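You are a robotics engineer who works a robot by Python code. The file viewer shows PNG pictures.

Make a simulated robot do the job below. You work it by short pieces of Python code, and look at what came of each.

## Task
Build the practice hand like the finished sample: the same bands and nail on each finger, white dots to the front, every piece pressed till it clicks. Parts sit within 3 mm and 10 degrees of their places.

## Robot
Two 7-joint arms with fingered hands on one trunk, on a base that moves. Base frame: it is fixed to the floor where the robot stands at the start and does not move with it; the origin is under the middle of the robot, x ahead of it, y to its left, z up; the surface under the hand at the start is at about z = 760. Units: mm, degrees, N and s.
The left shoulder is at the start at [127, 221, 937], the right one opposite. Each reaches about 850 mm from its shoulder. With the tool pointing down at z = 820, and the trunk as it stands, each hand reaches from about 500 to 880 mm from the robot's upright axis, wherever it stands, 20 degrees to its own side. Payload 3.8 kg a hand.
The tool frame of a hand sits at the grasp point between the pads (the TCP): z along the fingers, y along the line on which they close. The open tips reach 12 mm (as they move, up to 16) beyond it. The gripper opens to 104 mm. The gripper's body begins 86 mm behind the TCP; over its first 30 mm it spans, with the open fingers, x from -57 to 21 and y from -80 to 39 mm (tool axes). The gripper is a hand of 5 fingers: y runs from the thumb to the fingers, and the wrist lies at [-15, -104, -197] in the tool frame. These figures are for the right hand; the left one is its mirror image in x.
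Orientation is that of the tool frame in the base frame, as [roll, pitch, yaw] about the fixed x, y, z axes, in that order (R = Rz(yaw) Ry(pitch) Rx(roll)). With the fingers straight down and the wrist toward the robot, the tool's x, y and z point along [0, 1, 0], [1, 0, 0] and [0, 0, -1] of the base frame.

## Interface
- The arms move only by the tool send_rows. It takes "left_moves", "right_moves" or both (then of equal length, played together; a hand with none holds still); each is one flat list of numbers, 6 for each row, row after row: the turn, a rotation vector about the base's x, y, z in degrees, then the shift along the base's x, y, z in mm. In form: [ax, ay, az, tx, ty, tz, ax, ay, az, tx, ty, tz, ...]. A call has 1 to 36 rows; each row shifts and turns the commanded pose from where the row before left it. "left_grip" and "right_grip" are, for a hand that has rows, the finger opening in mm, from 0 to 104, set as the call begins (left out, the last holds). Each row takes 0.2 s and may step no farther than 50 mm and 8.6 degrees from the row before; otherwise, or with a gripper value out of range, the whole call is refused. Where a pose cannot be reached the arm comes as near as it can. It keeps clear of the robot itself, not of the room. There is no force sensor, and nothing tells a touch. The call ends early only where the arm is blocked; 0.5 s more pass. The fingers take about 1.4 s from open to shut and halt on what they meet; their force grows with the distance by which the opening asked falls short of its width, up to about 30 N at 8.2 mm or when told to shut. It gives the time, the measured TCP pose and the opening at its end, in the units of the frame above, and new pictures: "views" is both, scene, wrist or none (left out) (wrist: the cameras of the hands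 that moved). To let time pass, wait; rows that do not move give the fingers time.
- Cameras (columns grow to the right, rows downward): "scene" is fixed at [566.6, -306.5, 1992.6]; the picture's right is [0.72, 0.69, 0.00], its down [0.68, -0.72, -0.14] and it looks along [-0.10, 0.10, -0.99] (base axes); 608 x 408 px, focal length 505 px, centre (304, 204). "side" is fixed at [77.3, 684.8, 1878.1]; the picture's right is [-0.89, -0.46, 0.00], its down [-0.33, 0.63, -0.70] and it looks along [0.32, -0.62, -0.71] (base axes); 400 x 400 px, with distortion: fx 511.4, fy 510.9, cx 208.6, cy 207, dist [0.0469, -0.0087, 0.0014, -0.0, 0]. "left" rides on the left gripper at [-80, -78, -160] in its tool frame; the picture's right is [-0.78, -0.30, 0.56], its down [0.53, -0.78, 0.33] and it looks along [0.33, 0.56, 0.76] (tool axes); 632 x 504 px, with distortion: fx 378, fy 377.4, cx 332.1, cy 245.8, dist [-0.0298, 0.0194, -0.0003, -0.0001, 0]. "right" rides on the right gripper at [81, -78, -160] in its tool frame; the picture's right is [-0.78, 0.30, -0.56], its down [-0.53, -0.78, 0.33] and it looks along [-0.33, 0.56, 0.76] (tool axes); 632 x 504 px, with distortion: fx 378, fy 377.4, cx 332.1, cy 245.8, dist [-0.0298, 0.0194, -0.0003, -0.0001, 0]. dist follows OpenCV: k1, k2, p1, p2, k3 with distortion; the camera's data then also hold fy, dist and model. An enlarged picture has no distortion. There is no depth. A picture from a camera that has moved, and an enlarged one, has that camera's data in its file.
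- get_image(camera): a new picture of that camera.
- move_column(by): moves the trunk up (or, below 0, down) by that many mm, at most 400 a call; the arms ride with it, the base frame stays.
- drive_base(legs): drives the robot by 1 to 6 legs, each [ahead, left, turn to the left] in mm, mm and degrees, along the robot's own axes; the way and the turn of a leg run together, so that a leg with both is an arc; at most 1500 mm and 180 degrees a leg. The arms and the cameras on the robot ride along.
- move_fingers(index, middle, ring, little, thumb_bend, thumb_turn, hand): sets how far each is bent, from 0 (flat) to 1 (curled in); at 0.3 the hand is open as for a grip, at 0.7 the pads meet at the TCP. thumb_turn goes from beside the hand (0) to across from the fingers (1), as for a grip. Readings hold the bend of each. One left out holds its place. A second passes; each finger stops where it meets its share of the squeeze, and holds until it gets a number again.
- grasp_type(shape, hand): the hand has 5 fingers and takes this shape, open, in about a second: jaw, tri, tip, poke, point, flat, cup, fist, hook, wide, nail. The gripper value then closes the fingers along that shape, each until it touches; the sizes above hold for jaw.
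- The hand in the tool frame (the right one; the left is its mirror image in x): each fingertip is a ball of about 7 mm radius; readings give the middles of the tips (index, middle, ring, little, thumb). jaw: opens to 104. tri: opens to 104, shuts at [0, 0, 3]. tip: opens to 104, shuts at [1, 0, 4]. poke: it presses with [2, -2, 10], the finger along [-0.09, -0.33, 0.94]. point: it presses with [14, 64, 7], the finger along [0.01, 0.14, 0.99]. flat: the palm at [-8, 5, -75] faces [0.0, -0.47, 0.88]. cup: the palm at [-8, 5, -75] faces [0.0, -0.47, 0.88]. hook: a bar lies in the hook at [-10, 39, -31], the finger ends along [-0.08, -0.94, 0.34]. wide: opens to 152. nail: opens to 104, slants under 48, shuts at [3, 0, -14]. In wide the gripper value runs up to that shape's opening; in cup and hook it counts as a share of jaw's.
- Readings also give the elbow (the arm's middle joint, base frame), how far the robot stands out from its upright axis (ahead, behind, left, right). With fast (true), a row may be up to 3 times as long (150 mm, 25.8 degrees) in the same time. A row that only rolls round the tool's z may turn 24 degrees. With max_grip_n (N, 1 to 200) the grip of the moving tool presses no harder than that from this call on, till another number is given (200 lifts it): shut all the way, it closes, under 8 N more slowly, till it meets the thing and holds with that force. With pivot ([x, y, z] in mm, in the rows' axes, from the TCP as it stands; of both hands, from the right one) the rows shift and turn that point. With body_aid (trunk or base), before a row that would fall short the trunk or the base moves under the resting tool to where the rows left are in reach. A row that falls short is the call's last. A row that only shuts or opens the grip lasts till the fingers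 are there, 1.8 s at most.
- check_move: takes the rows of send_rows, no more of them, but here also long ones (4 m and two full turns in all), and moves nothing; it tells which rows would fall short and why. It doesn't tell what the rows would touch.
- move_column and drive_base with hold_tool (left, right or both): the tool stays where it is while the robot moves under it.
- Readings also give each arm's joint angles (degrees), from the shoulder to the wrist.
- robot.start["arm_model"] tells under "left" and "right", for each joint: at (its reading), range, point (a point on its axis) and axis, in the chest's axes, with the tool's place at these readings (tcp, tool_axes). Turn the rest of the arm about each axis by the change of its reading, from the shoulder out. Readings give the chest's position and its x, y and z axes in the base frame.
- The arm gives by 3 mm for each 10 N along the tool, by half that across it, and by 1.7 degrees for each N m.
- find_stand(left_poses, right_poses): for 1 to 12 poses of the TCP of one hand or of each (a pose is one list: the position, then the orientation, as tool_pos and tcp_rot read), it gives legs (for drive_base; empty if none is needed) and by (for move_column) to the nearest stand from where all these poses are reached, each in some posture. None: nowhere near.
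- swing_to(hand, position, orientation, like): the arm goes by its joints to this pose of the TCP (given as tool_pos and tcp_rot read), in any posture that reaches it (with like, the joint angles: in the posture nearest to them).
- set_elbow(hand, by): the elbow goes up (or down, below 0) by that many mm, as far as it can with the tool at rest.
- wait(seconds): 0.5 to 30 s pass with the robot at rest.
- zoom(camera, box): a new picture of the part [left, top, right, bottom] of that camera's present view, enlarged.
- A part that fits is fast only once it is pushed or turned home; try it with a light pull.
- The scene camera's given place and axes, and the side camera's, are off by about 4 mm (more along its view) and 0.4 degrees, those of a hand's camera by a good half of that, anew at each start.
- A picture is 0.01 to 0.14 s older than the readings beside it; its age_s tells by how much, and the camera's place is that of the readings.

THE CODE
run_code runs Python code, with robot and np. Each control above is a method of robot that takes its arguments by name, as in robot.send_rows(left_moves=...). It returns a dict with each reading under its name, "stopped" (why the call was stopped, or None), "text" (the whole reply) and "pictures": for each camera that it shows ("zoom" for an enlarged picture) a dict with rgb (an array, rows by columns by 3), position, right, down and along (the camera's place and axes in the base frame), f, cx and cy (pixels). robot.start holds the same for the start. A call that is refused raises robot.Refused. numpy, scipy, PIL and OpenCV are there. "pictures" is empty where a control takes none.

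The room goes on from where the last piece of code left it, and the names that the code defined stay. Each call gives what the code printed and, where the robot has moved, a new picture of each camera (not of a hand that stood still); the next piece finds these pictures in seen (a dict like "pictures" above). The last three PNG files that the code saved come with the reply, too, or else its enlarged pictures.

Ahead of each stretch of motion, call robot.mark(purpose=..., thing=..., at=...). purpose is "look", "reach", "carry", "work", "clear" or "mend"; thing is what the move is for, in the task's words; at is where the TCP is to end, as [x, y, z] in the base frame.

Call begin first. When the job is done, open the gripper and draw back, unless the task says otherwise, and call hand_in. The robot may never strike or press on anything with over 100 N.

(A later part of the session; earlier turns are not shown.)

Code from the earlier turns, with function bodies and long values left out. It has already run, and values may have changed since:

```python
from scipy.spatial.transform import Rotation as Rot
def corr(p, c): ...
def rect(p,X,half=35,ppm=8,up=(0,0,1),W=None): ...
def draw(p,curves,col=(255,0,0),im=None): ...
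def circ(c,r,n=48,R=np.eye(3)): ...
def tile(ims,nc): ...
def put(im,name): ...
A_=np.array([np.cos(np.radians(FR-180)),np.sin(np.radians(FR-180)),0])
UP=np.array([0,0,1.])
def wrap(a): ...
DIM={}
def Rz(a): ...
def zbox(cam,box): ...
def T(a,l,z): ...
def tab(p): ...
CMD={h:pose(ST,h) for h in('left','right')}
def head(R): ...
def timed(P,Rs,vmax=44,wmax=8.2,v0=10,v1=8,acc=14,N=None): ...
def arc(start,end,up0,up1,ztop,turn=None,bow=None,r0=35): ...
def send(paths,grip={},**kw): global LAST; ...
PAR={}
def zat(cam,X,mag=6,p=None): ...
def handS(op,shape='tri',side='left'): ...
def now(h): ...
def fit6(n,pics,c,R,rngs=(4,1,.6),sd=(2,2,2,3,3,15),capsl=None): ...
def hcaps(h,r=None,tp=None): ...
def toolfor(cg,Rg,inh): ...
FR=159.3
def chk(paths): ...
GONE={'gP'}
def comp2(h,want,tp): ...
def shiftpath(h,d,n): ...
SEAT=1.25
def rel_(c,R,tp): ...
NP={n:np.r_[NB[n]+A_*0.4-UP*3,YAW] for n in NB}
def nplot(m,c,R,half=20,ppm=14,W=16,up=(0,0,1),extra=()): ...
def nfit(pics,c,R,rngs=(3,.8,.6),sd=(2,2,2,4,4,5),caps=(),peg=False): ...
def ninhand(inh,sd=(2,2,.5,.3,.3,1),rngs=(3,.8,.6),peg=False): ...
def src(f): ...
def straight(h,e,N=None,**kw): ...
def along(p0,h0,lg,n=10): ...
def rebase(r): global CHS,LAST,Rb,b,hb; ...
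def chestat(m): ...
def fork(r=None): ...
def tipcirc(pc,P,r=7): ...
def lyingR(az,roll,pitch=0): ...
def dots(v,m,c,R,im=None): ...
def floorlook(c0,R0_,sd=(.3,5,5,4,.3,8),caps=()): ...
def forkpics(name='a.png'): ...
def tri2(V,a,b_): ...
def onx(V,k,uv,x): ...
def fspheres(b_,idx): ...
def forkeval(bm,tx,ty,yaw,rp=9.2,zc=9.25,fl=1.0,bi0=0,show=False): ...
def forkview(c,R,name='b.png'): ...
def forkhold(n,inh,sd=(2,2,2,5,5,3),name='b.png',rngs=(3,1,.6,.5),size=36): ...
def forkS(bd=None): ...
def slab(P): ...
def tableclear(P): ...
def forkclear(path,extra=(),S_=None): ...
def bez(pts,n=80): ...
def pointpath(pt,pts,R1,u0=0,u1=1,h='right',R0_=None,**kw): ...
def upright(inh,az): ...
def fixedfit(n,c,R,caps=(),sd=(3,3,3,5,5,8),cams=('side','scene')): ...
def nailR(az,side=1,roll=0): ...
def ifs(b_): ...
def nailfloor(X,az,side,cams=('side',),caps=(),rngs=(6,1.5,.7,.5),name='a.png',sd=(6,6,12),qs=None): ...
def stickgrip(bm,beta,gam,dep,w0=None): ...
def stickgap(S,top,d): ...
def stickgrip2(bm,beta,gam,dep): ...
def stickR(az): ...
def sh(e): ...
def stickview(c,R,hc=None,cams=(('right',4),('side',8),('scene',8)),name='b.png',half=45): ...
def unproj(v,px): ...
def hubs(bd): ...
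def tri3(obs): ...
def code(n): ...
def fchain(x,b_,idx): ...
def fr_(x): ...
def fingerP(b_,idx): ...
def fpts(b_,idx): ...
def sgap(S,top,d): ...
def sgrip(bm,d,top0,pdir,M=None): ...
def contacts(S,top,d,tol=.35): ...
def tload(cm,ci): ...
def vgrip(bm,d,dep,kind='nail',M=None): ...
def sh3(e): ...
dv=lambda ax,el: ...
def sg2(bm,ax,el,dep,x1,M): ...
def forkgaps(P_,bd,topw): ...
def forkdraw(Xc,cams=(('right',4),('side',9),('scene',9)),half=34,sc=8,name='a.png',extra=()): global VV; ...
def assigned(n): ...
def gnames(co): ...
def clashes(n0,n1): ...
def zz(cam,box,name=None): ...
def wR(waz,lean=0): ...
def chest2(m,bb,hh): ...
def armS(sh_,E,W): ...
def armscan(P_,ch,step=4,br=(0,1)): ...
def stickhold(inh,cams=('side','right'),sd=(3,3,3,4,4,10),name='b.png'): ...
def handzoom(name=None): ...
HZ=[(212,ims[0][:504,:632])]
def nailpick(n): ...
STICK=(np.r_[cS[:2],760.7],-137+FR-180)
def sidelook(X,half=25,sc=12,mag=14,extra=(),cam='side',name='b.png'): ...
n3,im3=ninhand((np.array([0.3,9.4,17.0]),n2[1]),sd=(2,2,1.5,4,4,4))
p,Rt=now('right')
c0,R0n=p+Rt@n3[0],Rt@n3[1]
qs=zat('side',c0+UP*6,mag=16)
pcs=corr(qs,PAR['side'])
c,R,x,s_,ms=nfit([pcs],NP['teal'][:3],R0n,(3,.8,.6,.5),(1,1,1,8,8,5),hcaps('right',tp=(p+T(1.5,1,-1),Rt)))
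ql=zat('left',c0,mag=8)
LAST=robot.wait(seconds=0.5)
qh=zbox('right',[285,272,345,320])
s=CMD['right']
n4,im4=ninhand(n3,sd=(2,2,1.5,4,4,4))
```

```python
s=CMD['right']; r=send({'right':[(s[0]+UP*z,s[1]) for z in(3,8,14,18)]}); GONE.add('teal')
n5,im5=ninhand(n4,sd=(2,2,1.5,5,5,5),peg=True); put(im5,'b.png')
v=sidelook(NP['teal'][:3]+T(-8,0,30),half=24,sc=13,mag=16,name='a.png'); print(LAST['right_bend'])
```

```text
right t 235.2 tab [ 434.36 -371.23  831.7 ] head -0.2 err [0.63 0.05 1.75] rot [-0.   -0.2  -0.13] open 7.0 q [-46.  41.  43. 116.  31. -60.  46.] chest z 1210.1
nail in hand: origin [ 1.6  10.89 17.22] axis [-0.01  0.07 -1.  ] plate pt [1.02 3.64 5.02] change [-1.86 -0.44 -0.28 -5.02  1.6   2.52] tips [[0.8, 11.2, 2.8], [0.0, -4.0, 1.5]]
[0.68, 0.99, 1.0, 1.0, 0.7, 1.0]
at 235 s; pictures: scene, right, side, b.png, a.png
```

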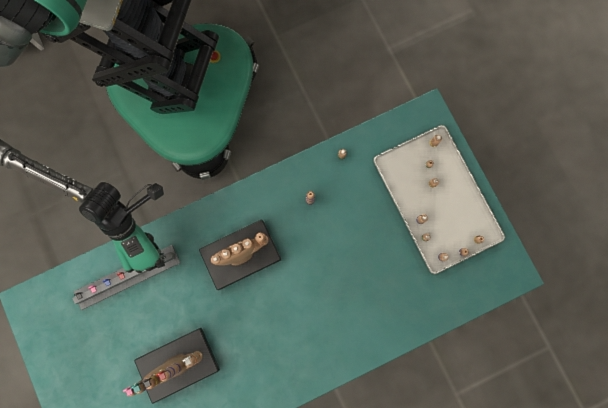

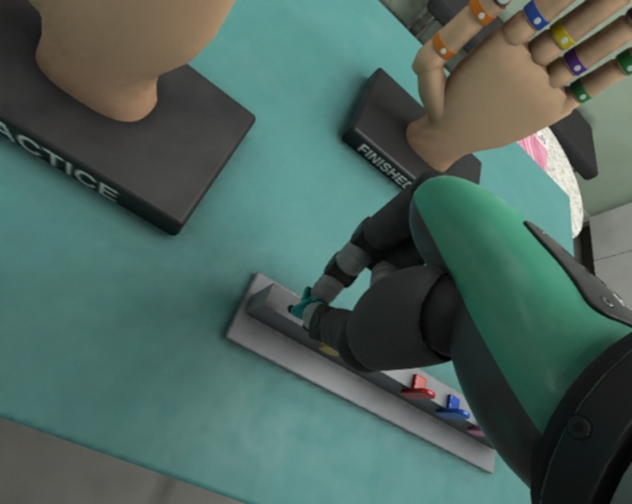

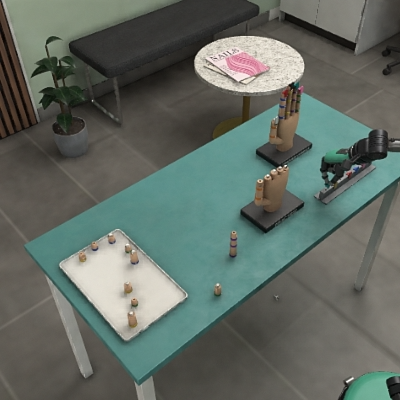

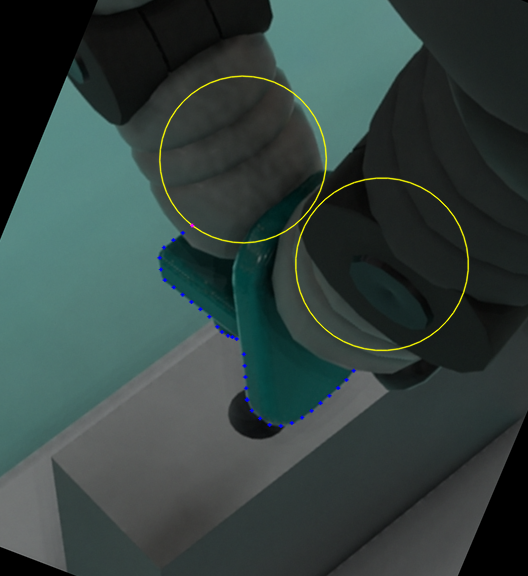

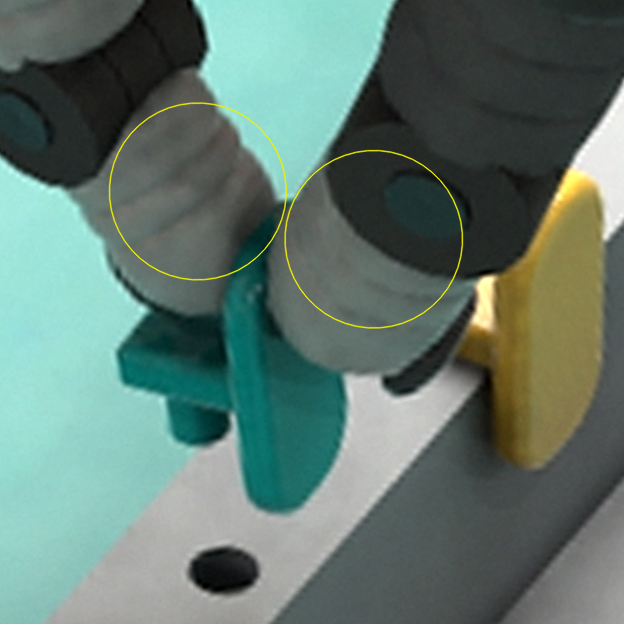

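```python
def nzoom(name='c.png'):
    q=zbox('right',[285,272,345,320]); HZ.append((LAST['clock'],np.clip(q['rgb'].astype(float)*2,0,255).astype(np.uint8))); put(tile([i for t,i in HZ[-2:]],2),name); print([t for t,i in HZ[-2:]])
nzoom()
NIH=n5; topS=STICK[0]+UP*93.4
hv=toolfor(topS+UP*14,Rz(STICK[1]),NIH); hv=(hv[0]-T(1.5,.8,1.5),hv[1]); print(tab(hv[0]),head(hv[1]))
path=timed(*arc(CMD['right'],hv,0,8,880,bow=-28*A_),v0=8,v1=6,vmax=38,acc=9)
print([tab(x[0]+x[1]@NIH[0]).round().tolist() for x in path])
S2_=np.r_[handS(4,'tip','right'),[(81,-78,-160,22),(-15,-104,-197,42)],[[*(NIH[0]+NIH[1]@np.array(x)),r_] for x,r_ in(([0,0,-5],2.5),([8.3,4,-8],2.5),([8.3,-4,-8],2.5))]]
print(forkclear(path,S_=S2_),chk({'right':path}))
```

```text
[212.6, 235.2]
[457.23  -7.39 883.09] 40.154420769489946
[[445.0, -358.0, 816.0], [445.0, -337.0, 821.0], [443.0, -308.0, 829.0], [439.0, -272.0, 838.0], [435.0, -235.0, 847.0], [431.0, -198.0, 856.0], [430.0, -161.0, 864.0], [431.0, -124.0, 872.0], [436.0, -87.0, 878.0], [444.0, -55.0, 883.0], [453.0, -29.0, 885.0], [461.0, -9.0, 883.0], [466.0, 1.0, 876.0], [466.0, 1.0, 867.0]]
clear [(-2, 'rack'), (-2, 'rack'), (19, 'rack'), (34, 'palm'), (27, 'palm'), (27, 'palm'), (28, 'palm'), (28, 'palm'), (25, 'oT'), (38, 'oT'), (32, 'stick'), (21, 'stick'), (10, 'stick'), (1, 'stick')]
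-2.5 True
at 235 s; pictures: scene, side, c.png
```

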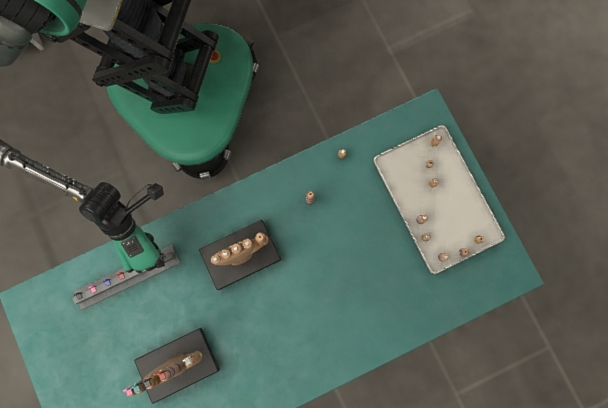

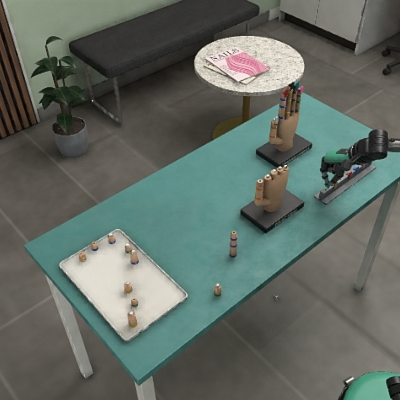

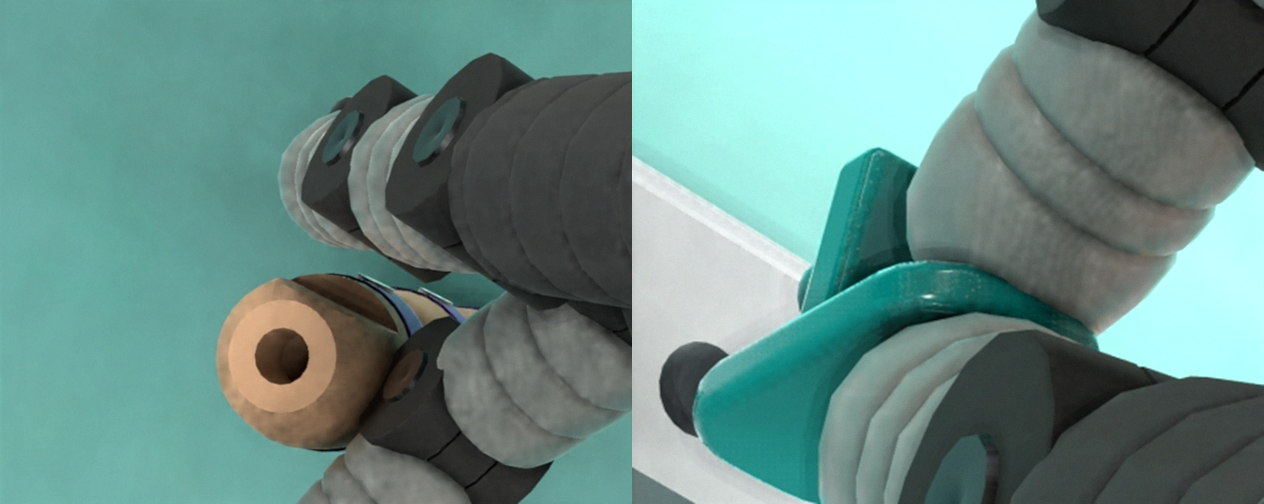

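```python
r=send({'right':path}); nzoom()
def slook(nih,cs=None,Rs=None,sdn=(1.5,1.5,1.5,4,4,4),rng0=3,fitstick=True):
    """nail against the free-standing purple finger, in the hand camera and the side camera"""
    p,Rt=now('right'); hc=hcaps('right',tp=(p,Rt)); cs=STICK[0] if cs is None else cs; Rs=Rz(STICK[1]) if Rs is None else Rs
    c,R=p+Rt@nih[0],Rt@nih[1]; cT=cs+Rs@UP*69.2; out={}; ims=[]
    for cam,mag in(('right',5),('side',13)):
        q=zat(cam,(c+cT+UP*12)/2,mag=mag); pc=corr(q,PAR[cam])
        nc=[(c+R@np.array(x),r) for x,r in [([8.3,y,z],3.4) for y in(-4,0,4) for z in(-8,-4,0,4,8,12)]+[([x,y,2],3.8) for x in(-2,3) for y in(-3,3)]+[([0,0,z],3.4) for z in(-2,-5)]]
        c1,R1_,x1,s1,m1=fit6('pT',[pc],cT,Rs,(4,1,.6),(3,3,.05,.05,.05,3),hc+nc); out[cam]=[pc,c1-cT,R1_,m1[0]]
    pcs=[]
    for cam in out:   # shift each camera so that it sees the tip where it stands
        pc=dict(out[cam][0]); pc['position']=np.array(pc['position'])-out[cam][1]; pcs.append(pc)
    sft=-out['right'][1]; c=c+sft
    c,R,x,s,ms=nfit(pcs,c,R,(rng0,.8,.6,.5),sdn,[(a+sft,b_) for a,b_ in hc],peg=True); top_=cs+Rs@UP*93.4
    w=np.degrees(Rot.from_matrix(R@Rs.T).as_rotvec())
    print('shifts',{k:tab(v[1]).round(2).tolist() for k,v in out.items()},'dot yaw change',{k:round(float(np.degrees(Rot.from_matrix(v[2]@Rs.T).as_rotvec()[2])),1) for k,v in out.items()})
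    print('nail off goal',tab(c-top_),'peg end',tab(c-R@UP*7.5-top_),'turn',tab(w),'vs in-hand',x,'sd',s,'tips',np.array(LAST['right_fingertips'])[[0,4]].tolist())
    for m,pc,cam in zip(ms,pcs,out):
        v=rect(pc,top_+UP*3,24,14,W=20); im=draw(v,[circ(top_,2.75)],(150,150,0)); im=dots(v,m,c,R,im); im=dots(v,out[cam][3],cT,out[cam][2],im); ims.append(np.clip(im.astype(float)*1.6,0,255).astype(np.uint8))
    put(tile(ims,2),'b.png'); return c,R,(p+sft,Rt)
c,R,tp=slook(NIH)
```

```text
right t 238.3 tab [457.71  -8.67 883.3 ] head 40.2 err [ 0.48 -1.28  0.21] rot [0.09 0.29 0.1 ] open 7.0 q [ 30.  51. -25.  96.  35. -64.  31.] chest z 1208.6
[235.2, 238.3]
shifts {'right': [0.33, 0.94, 0.0], 'side': [-0.16, 0.14, 0.0]} dot yaw change {'right': 7.2, 'side': -0.0}
nail off goal [-0.3  -1.1  13.63] peg end [-0.2  -1.06  6.13] turn [ 0.26 -0.75  0.4 ] vs in-hand [-1.27  0.29 -0.77  0.56  0.75  0.23] sd [0.03 0.06 0.09 0.49 0.21 0.34] tips [[0.8, 11.2, 2.8], [0.0, -4.0, 1.5]]
at 238 s; pictures: scene, right, side, c.png, b.png
```

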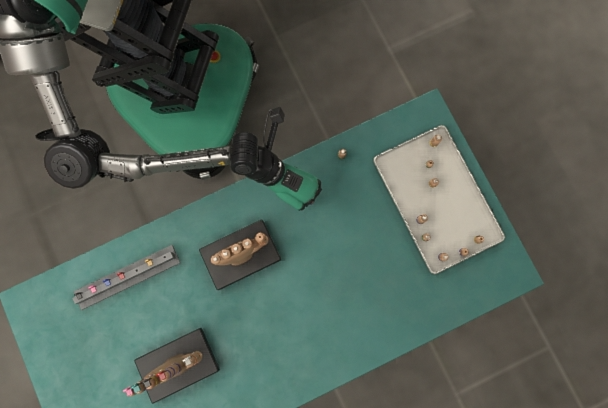

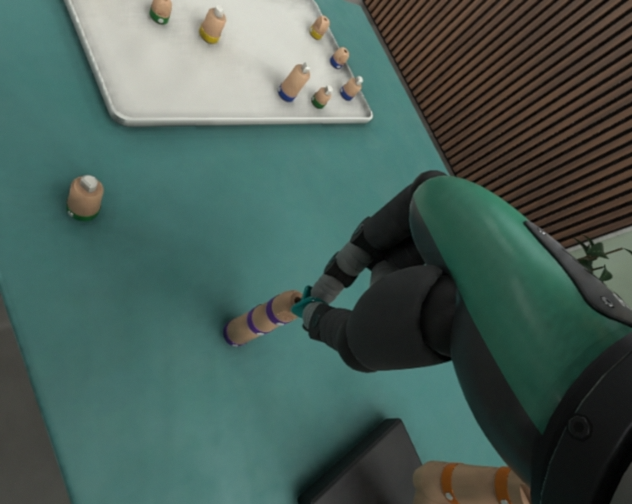

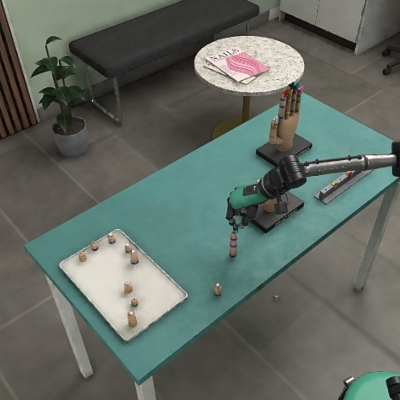

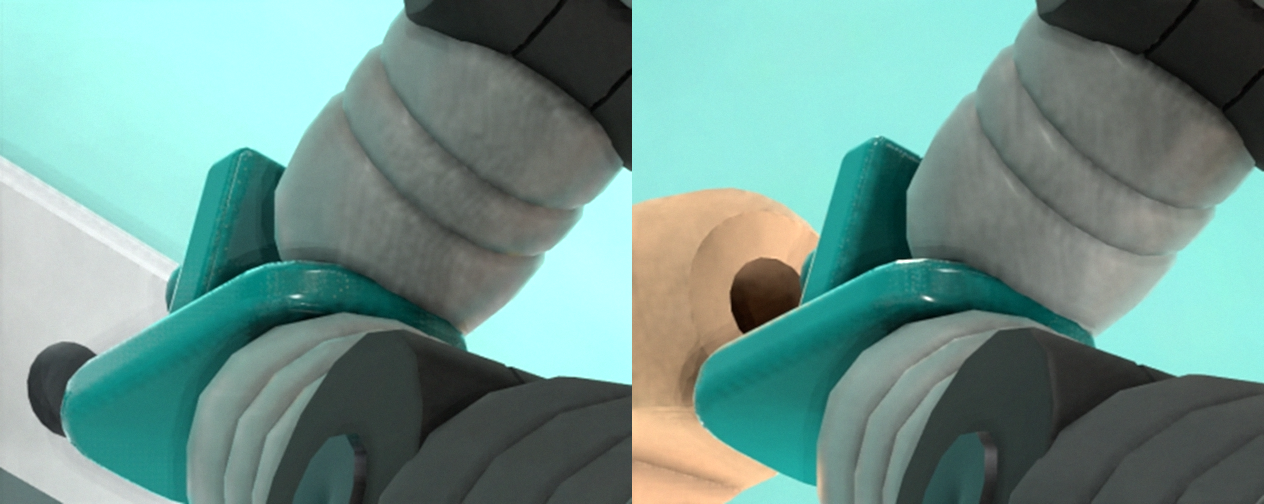

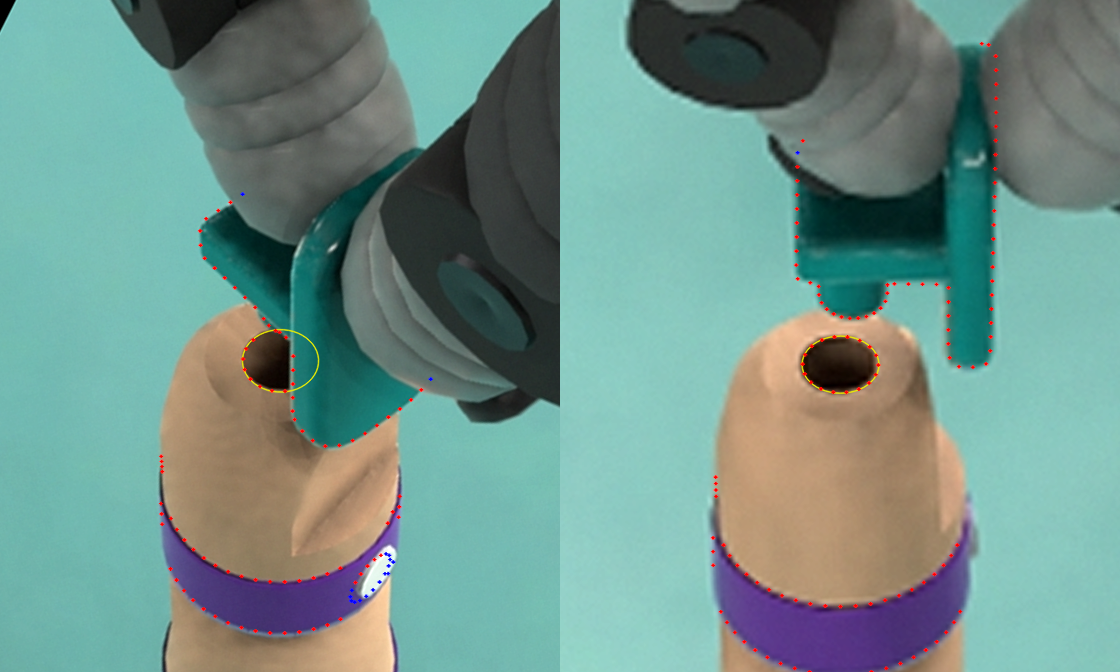

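```python
p,Rt=now('right'); hc=hcaps('right',tp=(p,Rt))
for n,z in(('pT',69.2),('pM',DIM['pP']['L']+SEAT),('pP',0)):
    cT=STICK[0]+UP*z; q=zat('right',cT+UP*5,mag=6); pc=corr(q,PAR['right']); Rs=Rz(STICK[1]+9)
    c1,R1_,x1,s1,m1=fit6(n,[pc],cT,Rs,(3,1.5,1,.6,.5),(3,3,.05,.05,.05,15),hc); print(n,x1,s1,'dot rel',wrap(STICK[1]+9+x1[5]-FR+180))
    if n=='pT': v=rect(pc,cT+UP*8,16,20); put(np.clip(dots(v,m1[0],c1,R1_)*1.5,0,255).astype(np.uint8),'a.png')
```

```text
pT [-0.97 -0.3   0.   -0.01 -0.01  2.72] [0.03 0.04 0.05 0.05 0.05 0.46] dot rel -125.28311154406487
pM [-0.95 -0.34  0.   -0.01  0.    1.98] [0.03 0.03 0.05 0.05 0.05 0.45] dot rel -126.0178213027761
pP [-1.06 -0.32 -0.   -0.01  0.02 -2.31] [0.05 0.04 0.05 0.05 0.05 3.17] dot rel -130.3137635802857
at 238 s; pictures: a.png
```

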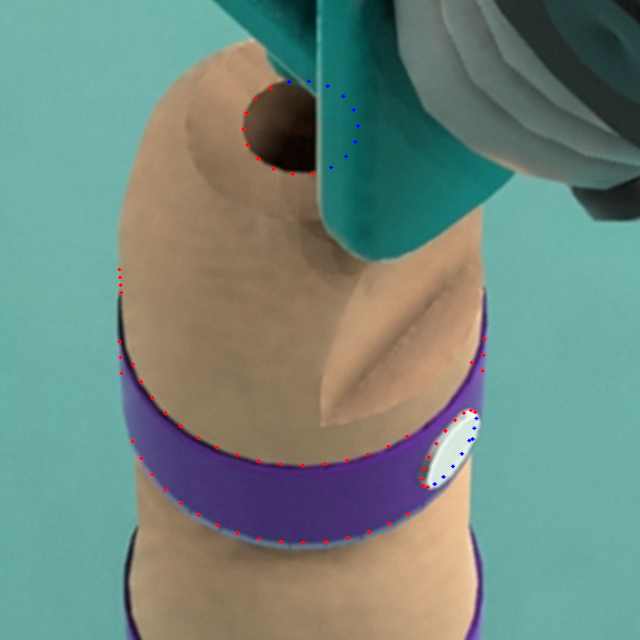

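```python
pts=[]
for px in((322,425),(480,272)):
    o,d=unproj(v,px); pts.append(o+d*((760.7+69.2+11.5-o[2])/d[2]))
dd=tab(pts[1]-pts[0]); print(tab(pts[0]-STICK[0]),tab(pts[1]-STICK[0]),'normal',wrap(np.degrees(np.arctan2(dd[1],dd[0]))-90))
STICK=(STICK[0],-127+FR-180); topS=STICK[0]+UP*93.4
NIH=rel_(c,R,tp); want=toolfor(topS+UP*8.3,Rz(STICK[1]),NIH); e=comp2('right',want,tp); print(tab(e[0]-CMD['right'][0]))
s=CMD['right']; e1=comp2('right',toolfor(topS+UP*12,Rz(STICK[1]),NIH),tp)
path=straight('right',e1,N=2)+[e]
r=send({'right':path}); c,R,tp=slook(NIH)
```

```text
[-8.29 -0.5  80.7 ] [ 0.95 -7.88 80.7 ] normal -128.62873359614824
[ 2.22 -0.21 -5.16]
right t 239.3 tab [460.84  -6.2  880.6 ] head 49.7 err [1.39 1.4  2.67] rot [ 0.17  0.08 -0.01] open 7.0 q [ 31.  52. -25.  93.  44. -59.  18.] chest z 1208.7
shifts {'right': [0.73, 1.14, 0.0], 'side': [-0.05, 0.26, -0.0]} dot yaw change {'right': 1.9, 'side': -0.0}
nail off goal [ 1.02  0.59 10.3 ] peg end [0.99 0.56 2.8 ] turn [-0.22  0.23 -0.61] vs in-hand [-0.19  0.44 -0.27 -0.14 -0.49 -0.38] sd [0.03 0.05 0.08 0.51 0.23 0.35] tips [[0.8, 11.2, 2.8], [0.0, -4.0, 1.5]]
at 239 s; pictures: scene, right, side, b.png
```

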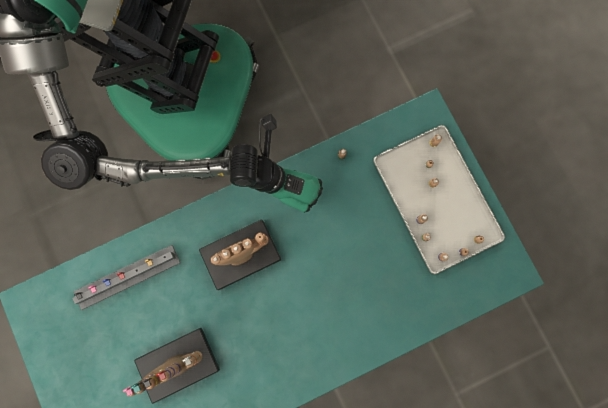

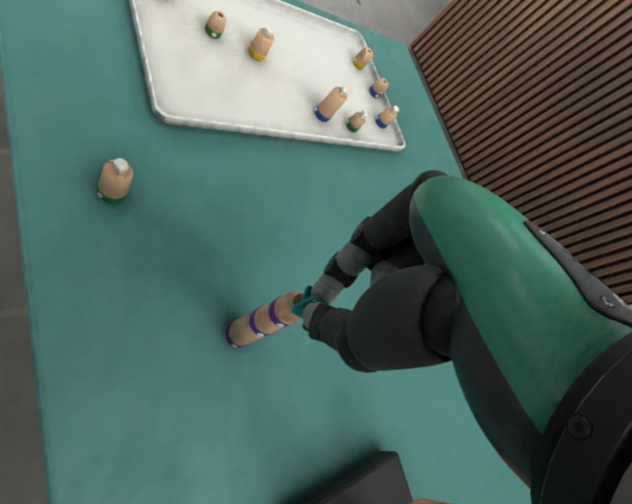

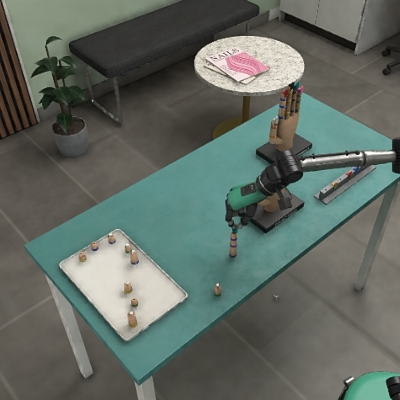

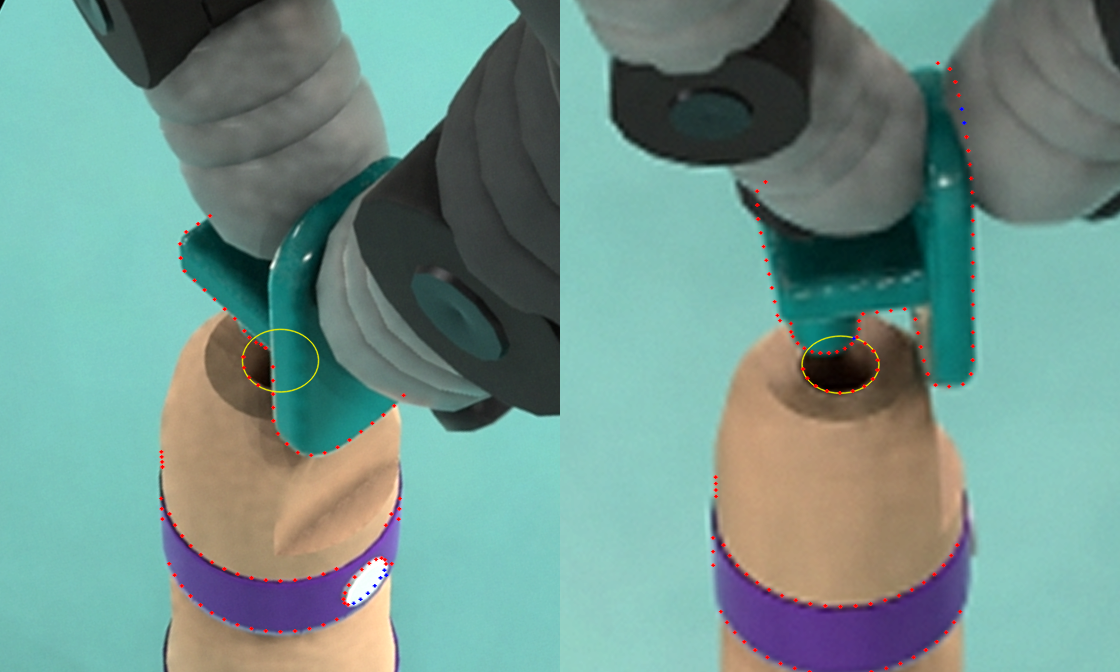

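```python
NIH=rel_(c,R,tp)
r=send({'right':shiftpath('right',T(-1.0,-.55,-2.0),1)}); c,R,tp=slook(NIH)
```

```text
right t 239.7 tab [460.53  -7.07 879.3 ] head 49.7 err [2.07 1.08 3.37] rot [ 0.25  0.02 -0.01] open 7.2 q [ 30.  52. -25.  93.  44. -59.  18.] chest z 1208.5
shifts {'right': [-0.09, -0.99, -0.0], 'side': [-0.85, -0.29, -0.0]} dot yaw change {'right': 1.5, 'side': 0.1}
nail off goal [ 0.58  0.37 10.22] peg end [0.63 0.39 2.72] turn [ 0.15 -0.32 -0.58] vs in-hand [-0.11 -0.03  0.72  0.25  0.58  0.08] sd [0.03 0.06 0.08 0.5  0.23 0.36] tips [[0.8, 11.2, 2.8], [0.0, -4.0, 1.5]]
at 240 s; pictures: scene, side, b.png
```

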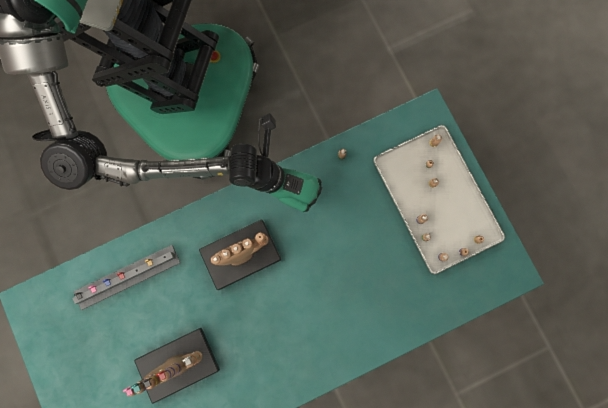

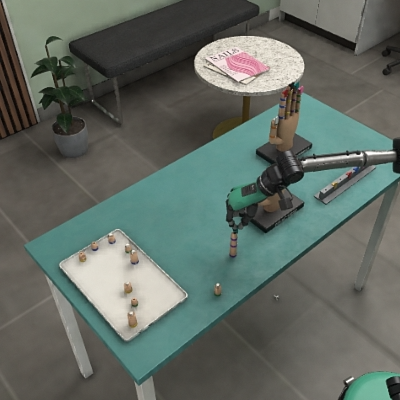

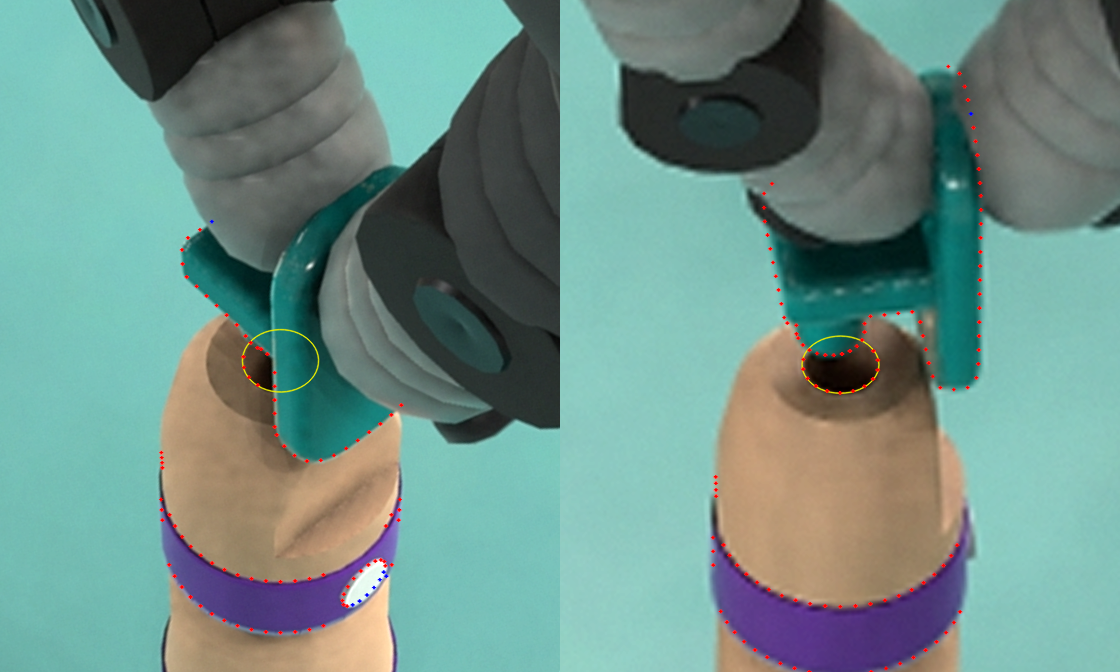

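```python
NIH=rel_(c,R,tp)
r=send({'right':shiftpath('right',T(-0.1,-.1,3.6),1)}); c,R,tp=slook(NIH)
```

```text
right t 240.2 tab [460.45  -7.42 879.8 ] head 49.7 err [2.09 0.83 0.27] rot [ 0.1   0.15 -0.01] open 7.2 q [ 30.  52. -25.  93.  44. -59.  18.] chest z 1208.4
shifts {'right': [0.16, 1.54, -0.0], 'side': [-0.76, 0.1, 0.0]} dot yaw change {'right': 1.4, 'side': 0.1}
nail off goal [ 0.4   0.11 10.39] peg end [0.67 0.25 2.9 ] turn [ 1.13 -2.1  -1.08] vs in-hand [ 0.14 -0.37  0.77  0.81  1.93 -0.62] sd [0.03 0.06 0.08 0.52 0.26 0.37] tips [[0.8, 11.2, 2.8], [0.0, -4.0, 1.5]]
at 240 s; pictures: scene, side, b.png
```

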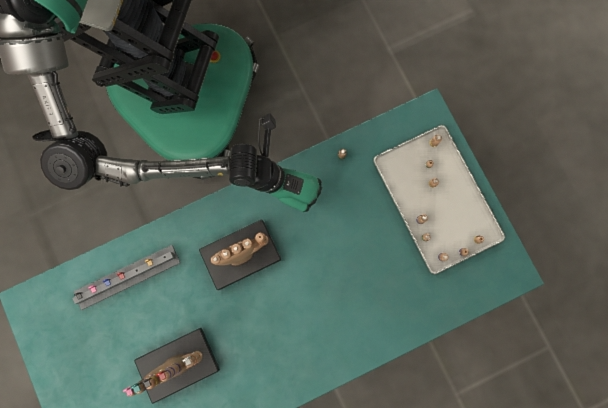

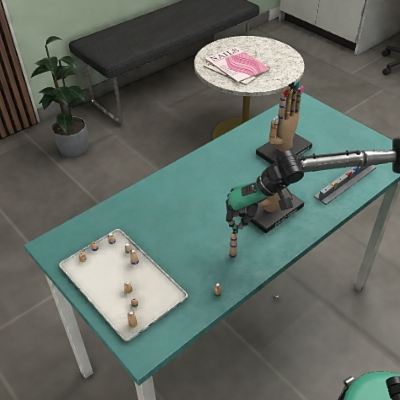

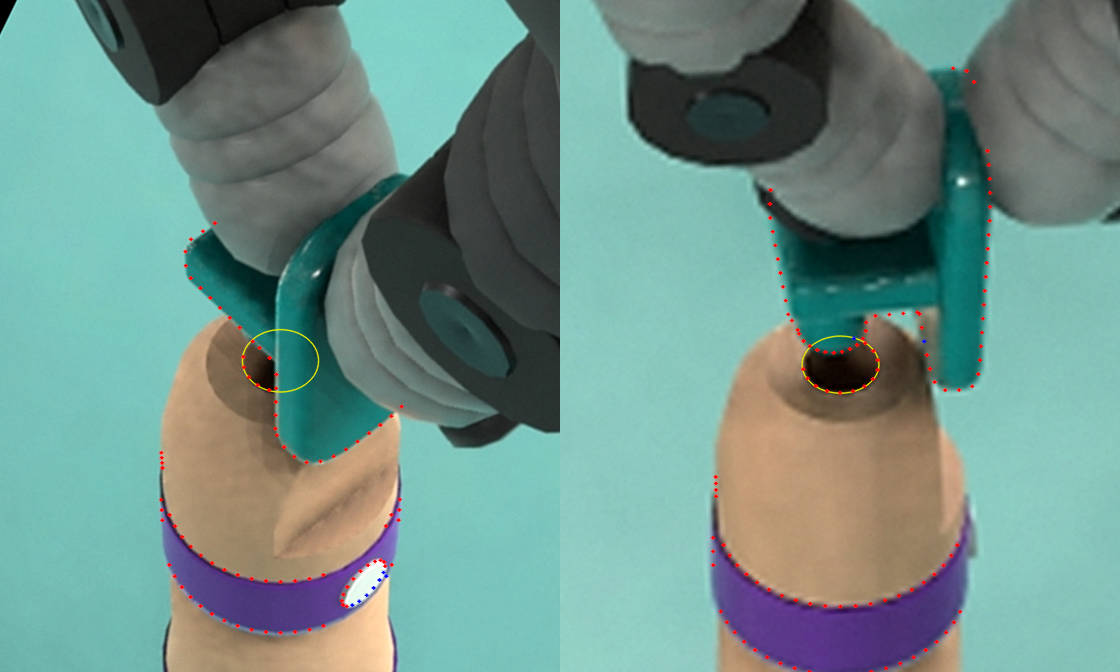

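```python
NIH=rel_(c,R,tp)
r=send({'right':shiftpath('right',T(-0.4,-.5,2.0),1)}); c,R,tp=slook(NIH)
```

```text
right t 241.0 tab [459.34  -7.31 882.3 ] head 49.7 err [1.38 1.44 0.77] rot [ 0.1   0.15 -0.01] open 6.7 q [ 30.  52. -25.  94.  44. -59.  19.] chest z 1208.1
shifts {'right': [-0.11, 0.09, -0.0], 'side': [-0.34, 0.12, 0.0]} dot yaw change {'right': 1.4, 'side': 0.0}
nail off goal [-0.59 -0.77 11.83] peg end [-0.58 -0.69  4.33] turn [ 0.58 -0.06 -0.91] vs in-hand [ 0.11 -0.11 -0.85 -1.3  -1.53  0.31] sd [0.03 0.05 0.08 0.5  0.24 0.35] tips [[0.8, 11.2, 2.8], [0.0, -4.0, 1.5]]
at 241 s; pictures: scene, side, b.png
```

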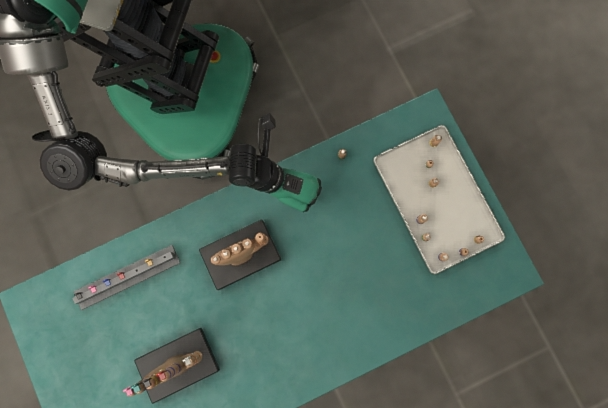

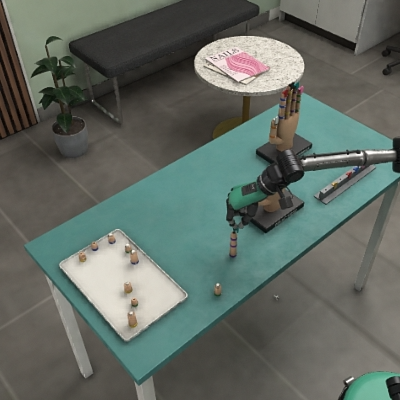

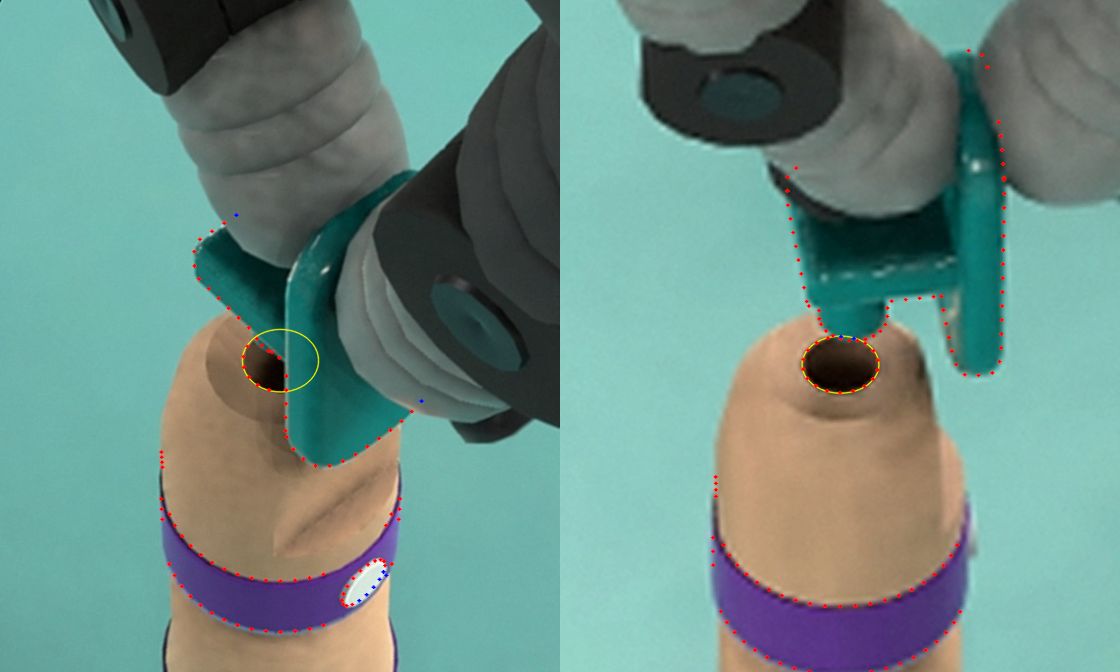

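```python
NIH=rel_(c,R,tp); s=CMD['right']
r=send({'right':[(s[0]+T(0,0,-3.0),s[1]),(s[0]+T(.45,.55,-3.6),s[1])]}); c,R,tp=slook(NIH)
```

```text
right t 241.8 tab [458.48  -7.31 877.9 ] head 49.7 err [ 0.08  0.89 -0.03] rot [ 0.1   0.15 -0.01] open 6.7 q [ 30.  52. -25.  93.  44. -59.  18.] chest z 1208.1
shifts {'right': [-0.16, -0.4, -0.0], 'side': [-0.3, 0.12, 0.0]} dot yaw change {'right': 1.4, 'side': 0.0}
nail off goal [-0.11  0.22  8.53] peg end [-0.08  0.29  1.03] turn [ 0.52 -0.27 -0.97] vs in-hand [ 0.36 -0.24  0.45  0.26  0.   -0.05] sd [0.03 0.05 0.08 0.48 0.26 0.34] tips [[0.8, 11.2, 2.8], [0.0, -4.0, 1.5]]
at 242 s; pictures: scene, right, side, b.png
```

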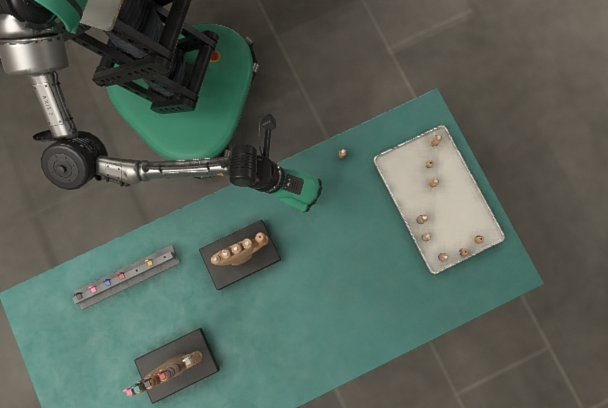

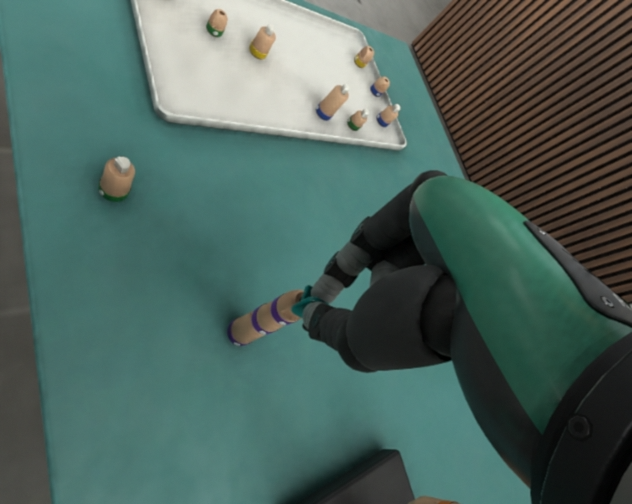

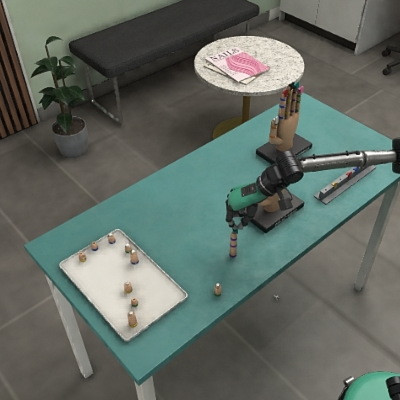

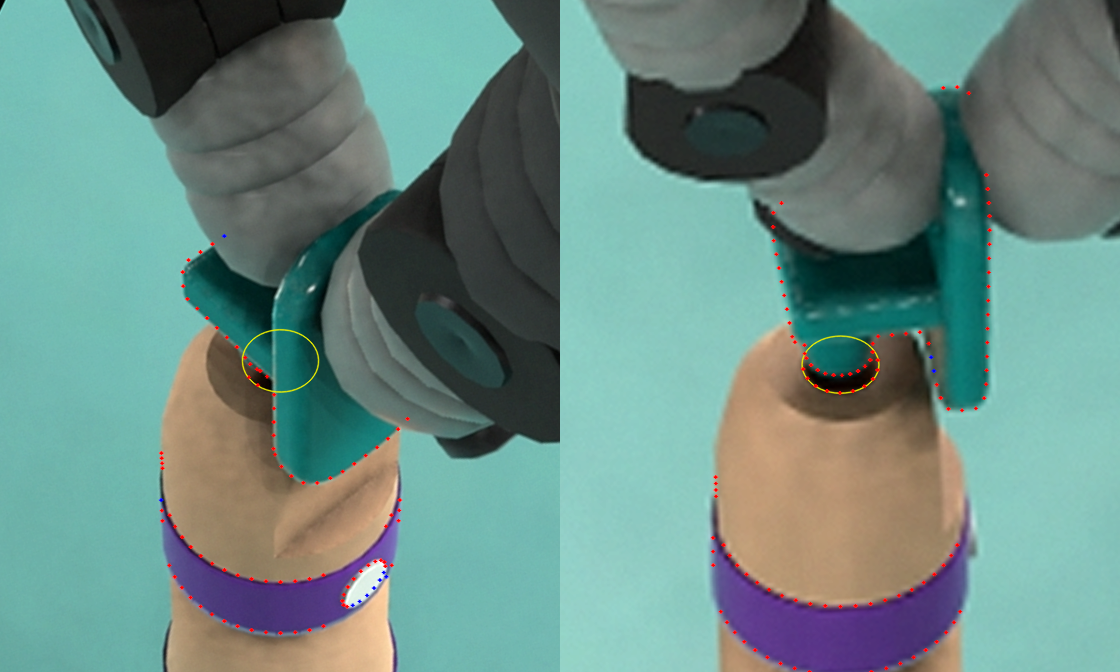

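```python
NIH=rel_(c,R,tp); s=CMD['right']
robot.mark(purpose='work',thing='teal nail (press onto the purple tip)',at=[float(x) for x in s[0]-UP*8.5])
r=send({'right':[(s[0]+T(0,-.15,-2.2),s[1]),(s[0]+T(0,-.15,-4.5),s[1])]}); c,R,tp=slook(NIH)
```

```text
right t 242.6 tab [458.74  -6.57 873.7 ] head 49.7 err [0.33 1.78 0.27] rot [ 0.1   0.15 -0.01] open 6.7 q [ 30.  52. -25.  93.  44. -58.  18.] chest z 1208.2
shifts {'right': [0.07, 0.57, -0.0], 'side': [-0.18, 0.07, -0.0]} dot yaw change {'right': 1.5, 'side': 0.1}
nail off goal [-0.05 -0.27  3.94] peg end [ 0.12 -0.28 -3.56] turn [-0.02 -1.28 -1.15] vs in-hand [-0.66  0.52 -1.24  1.08  0.25 -0.2 ] sd [0.03 0.05 0.08 0.56 0.24 0.36] tips [[0.8, 11.2, 2.8], [0.0, -4.0, 1.5]]
at 243 s; pictures: scene, right, side, b.png
```

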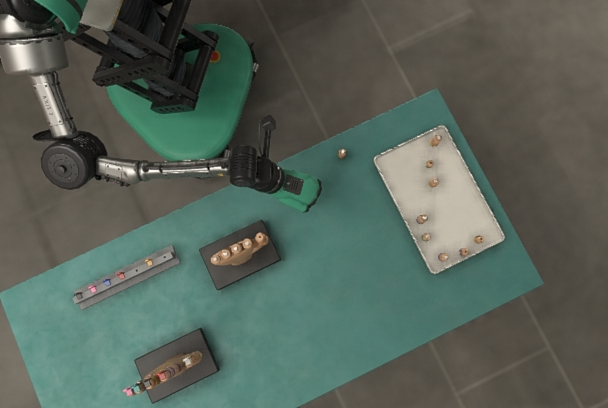

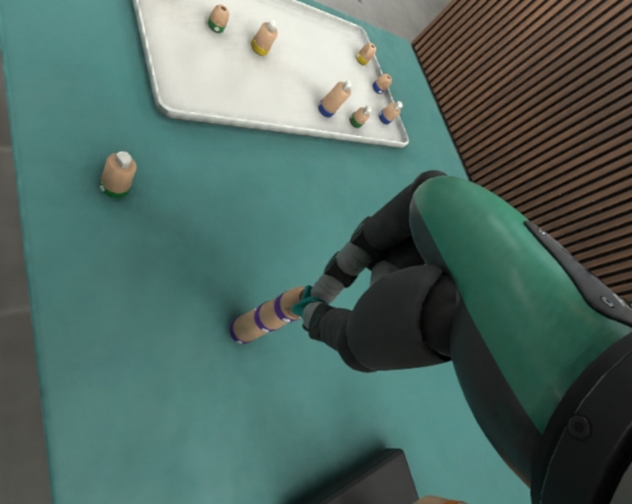

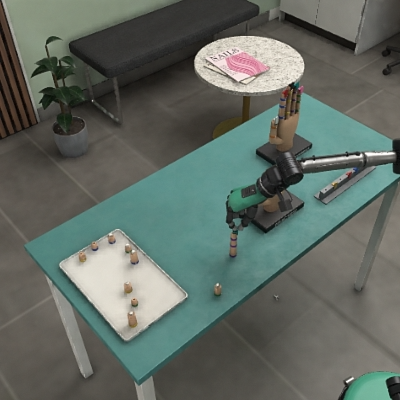

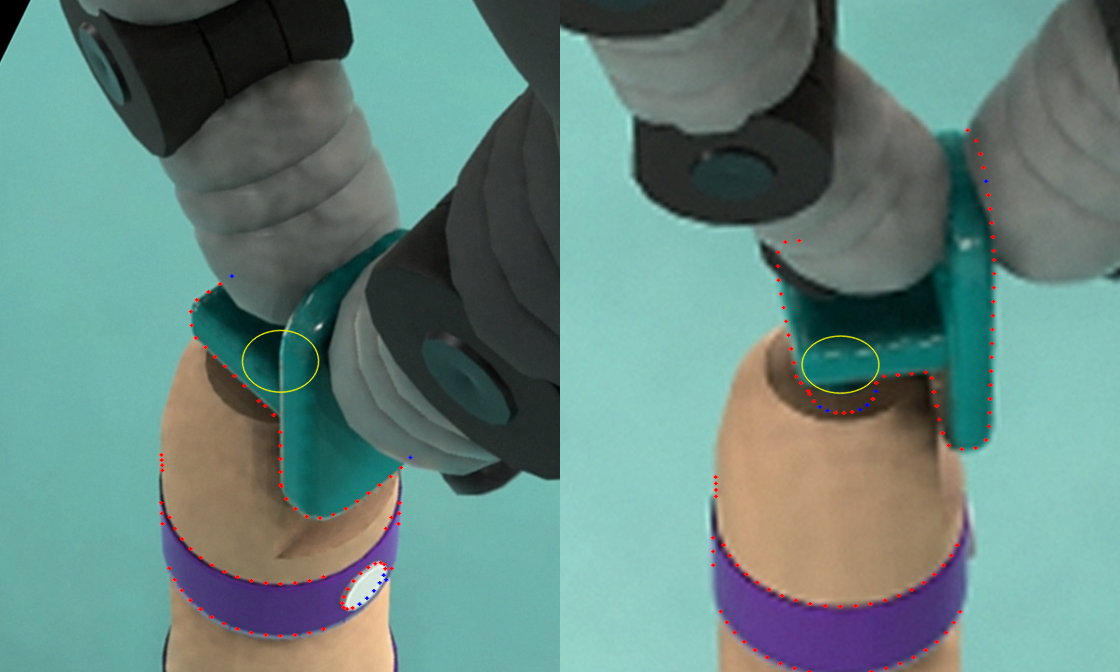

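```python
exec(src(slook).replace("peg=True)","peg=bool((c-cs)[2]-93.4>7))"))
NIH=rel_(c,R,tp); s=CMD['right']
r=send({'right':[(s[0]+T(0,0,-z),s[1]) for z in(2.5,4.5,6.5)]}); c,R,tp=slook(NIH,sdn=(1.5,1.5,3,4,4,4))
```

```text
right t 243.3 tab [459.69  -8.24 869.6 ] head 49.7 err [1.28 0.11 2.67] rot [ 0.17  0.08 -0.01] open 6.7 q [ 30.  52. -25.  92.  44. -58.  18.] chest z 1208.2
shifts {'right': [-1.7, 0.57, -0.0], 'side': [-0.02, 0.24, -0.0]} dot yaw change {'right': 1.5, 'side': 0.1}
nail off goal [-0.08 -0.35 -0.02] peg end [ 0.02 -0.39 -7.52] turn [-0.31 -0.78 -0.84] vs in-hand [ 0.46 -0.27  1.63 -0.2  -0.68  0.28] sd [0.04 0.06 0.09 0.68 0.27 0.42] tips [[0.8, 11.2, 2.8], [0.0, -4.0, 1.5]]
at 243 s; pictures: scene, right, side, b.png
```

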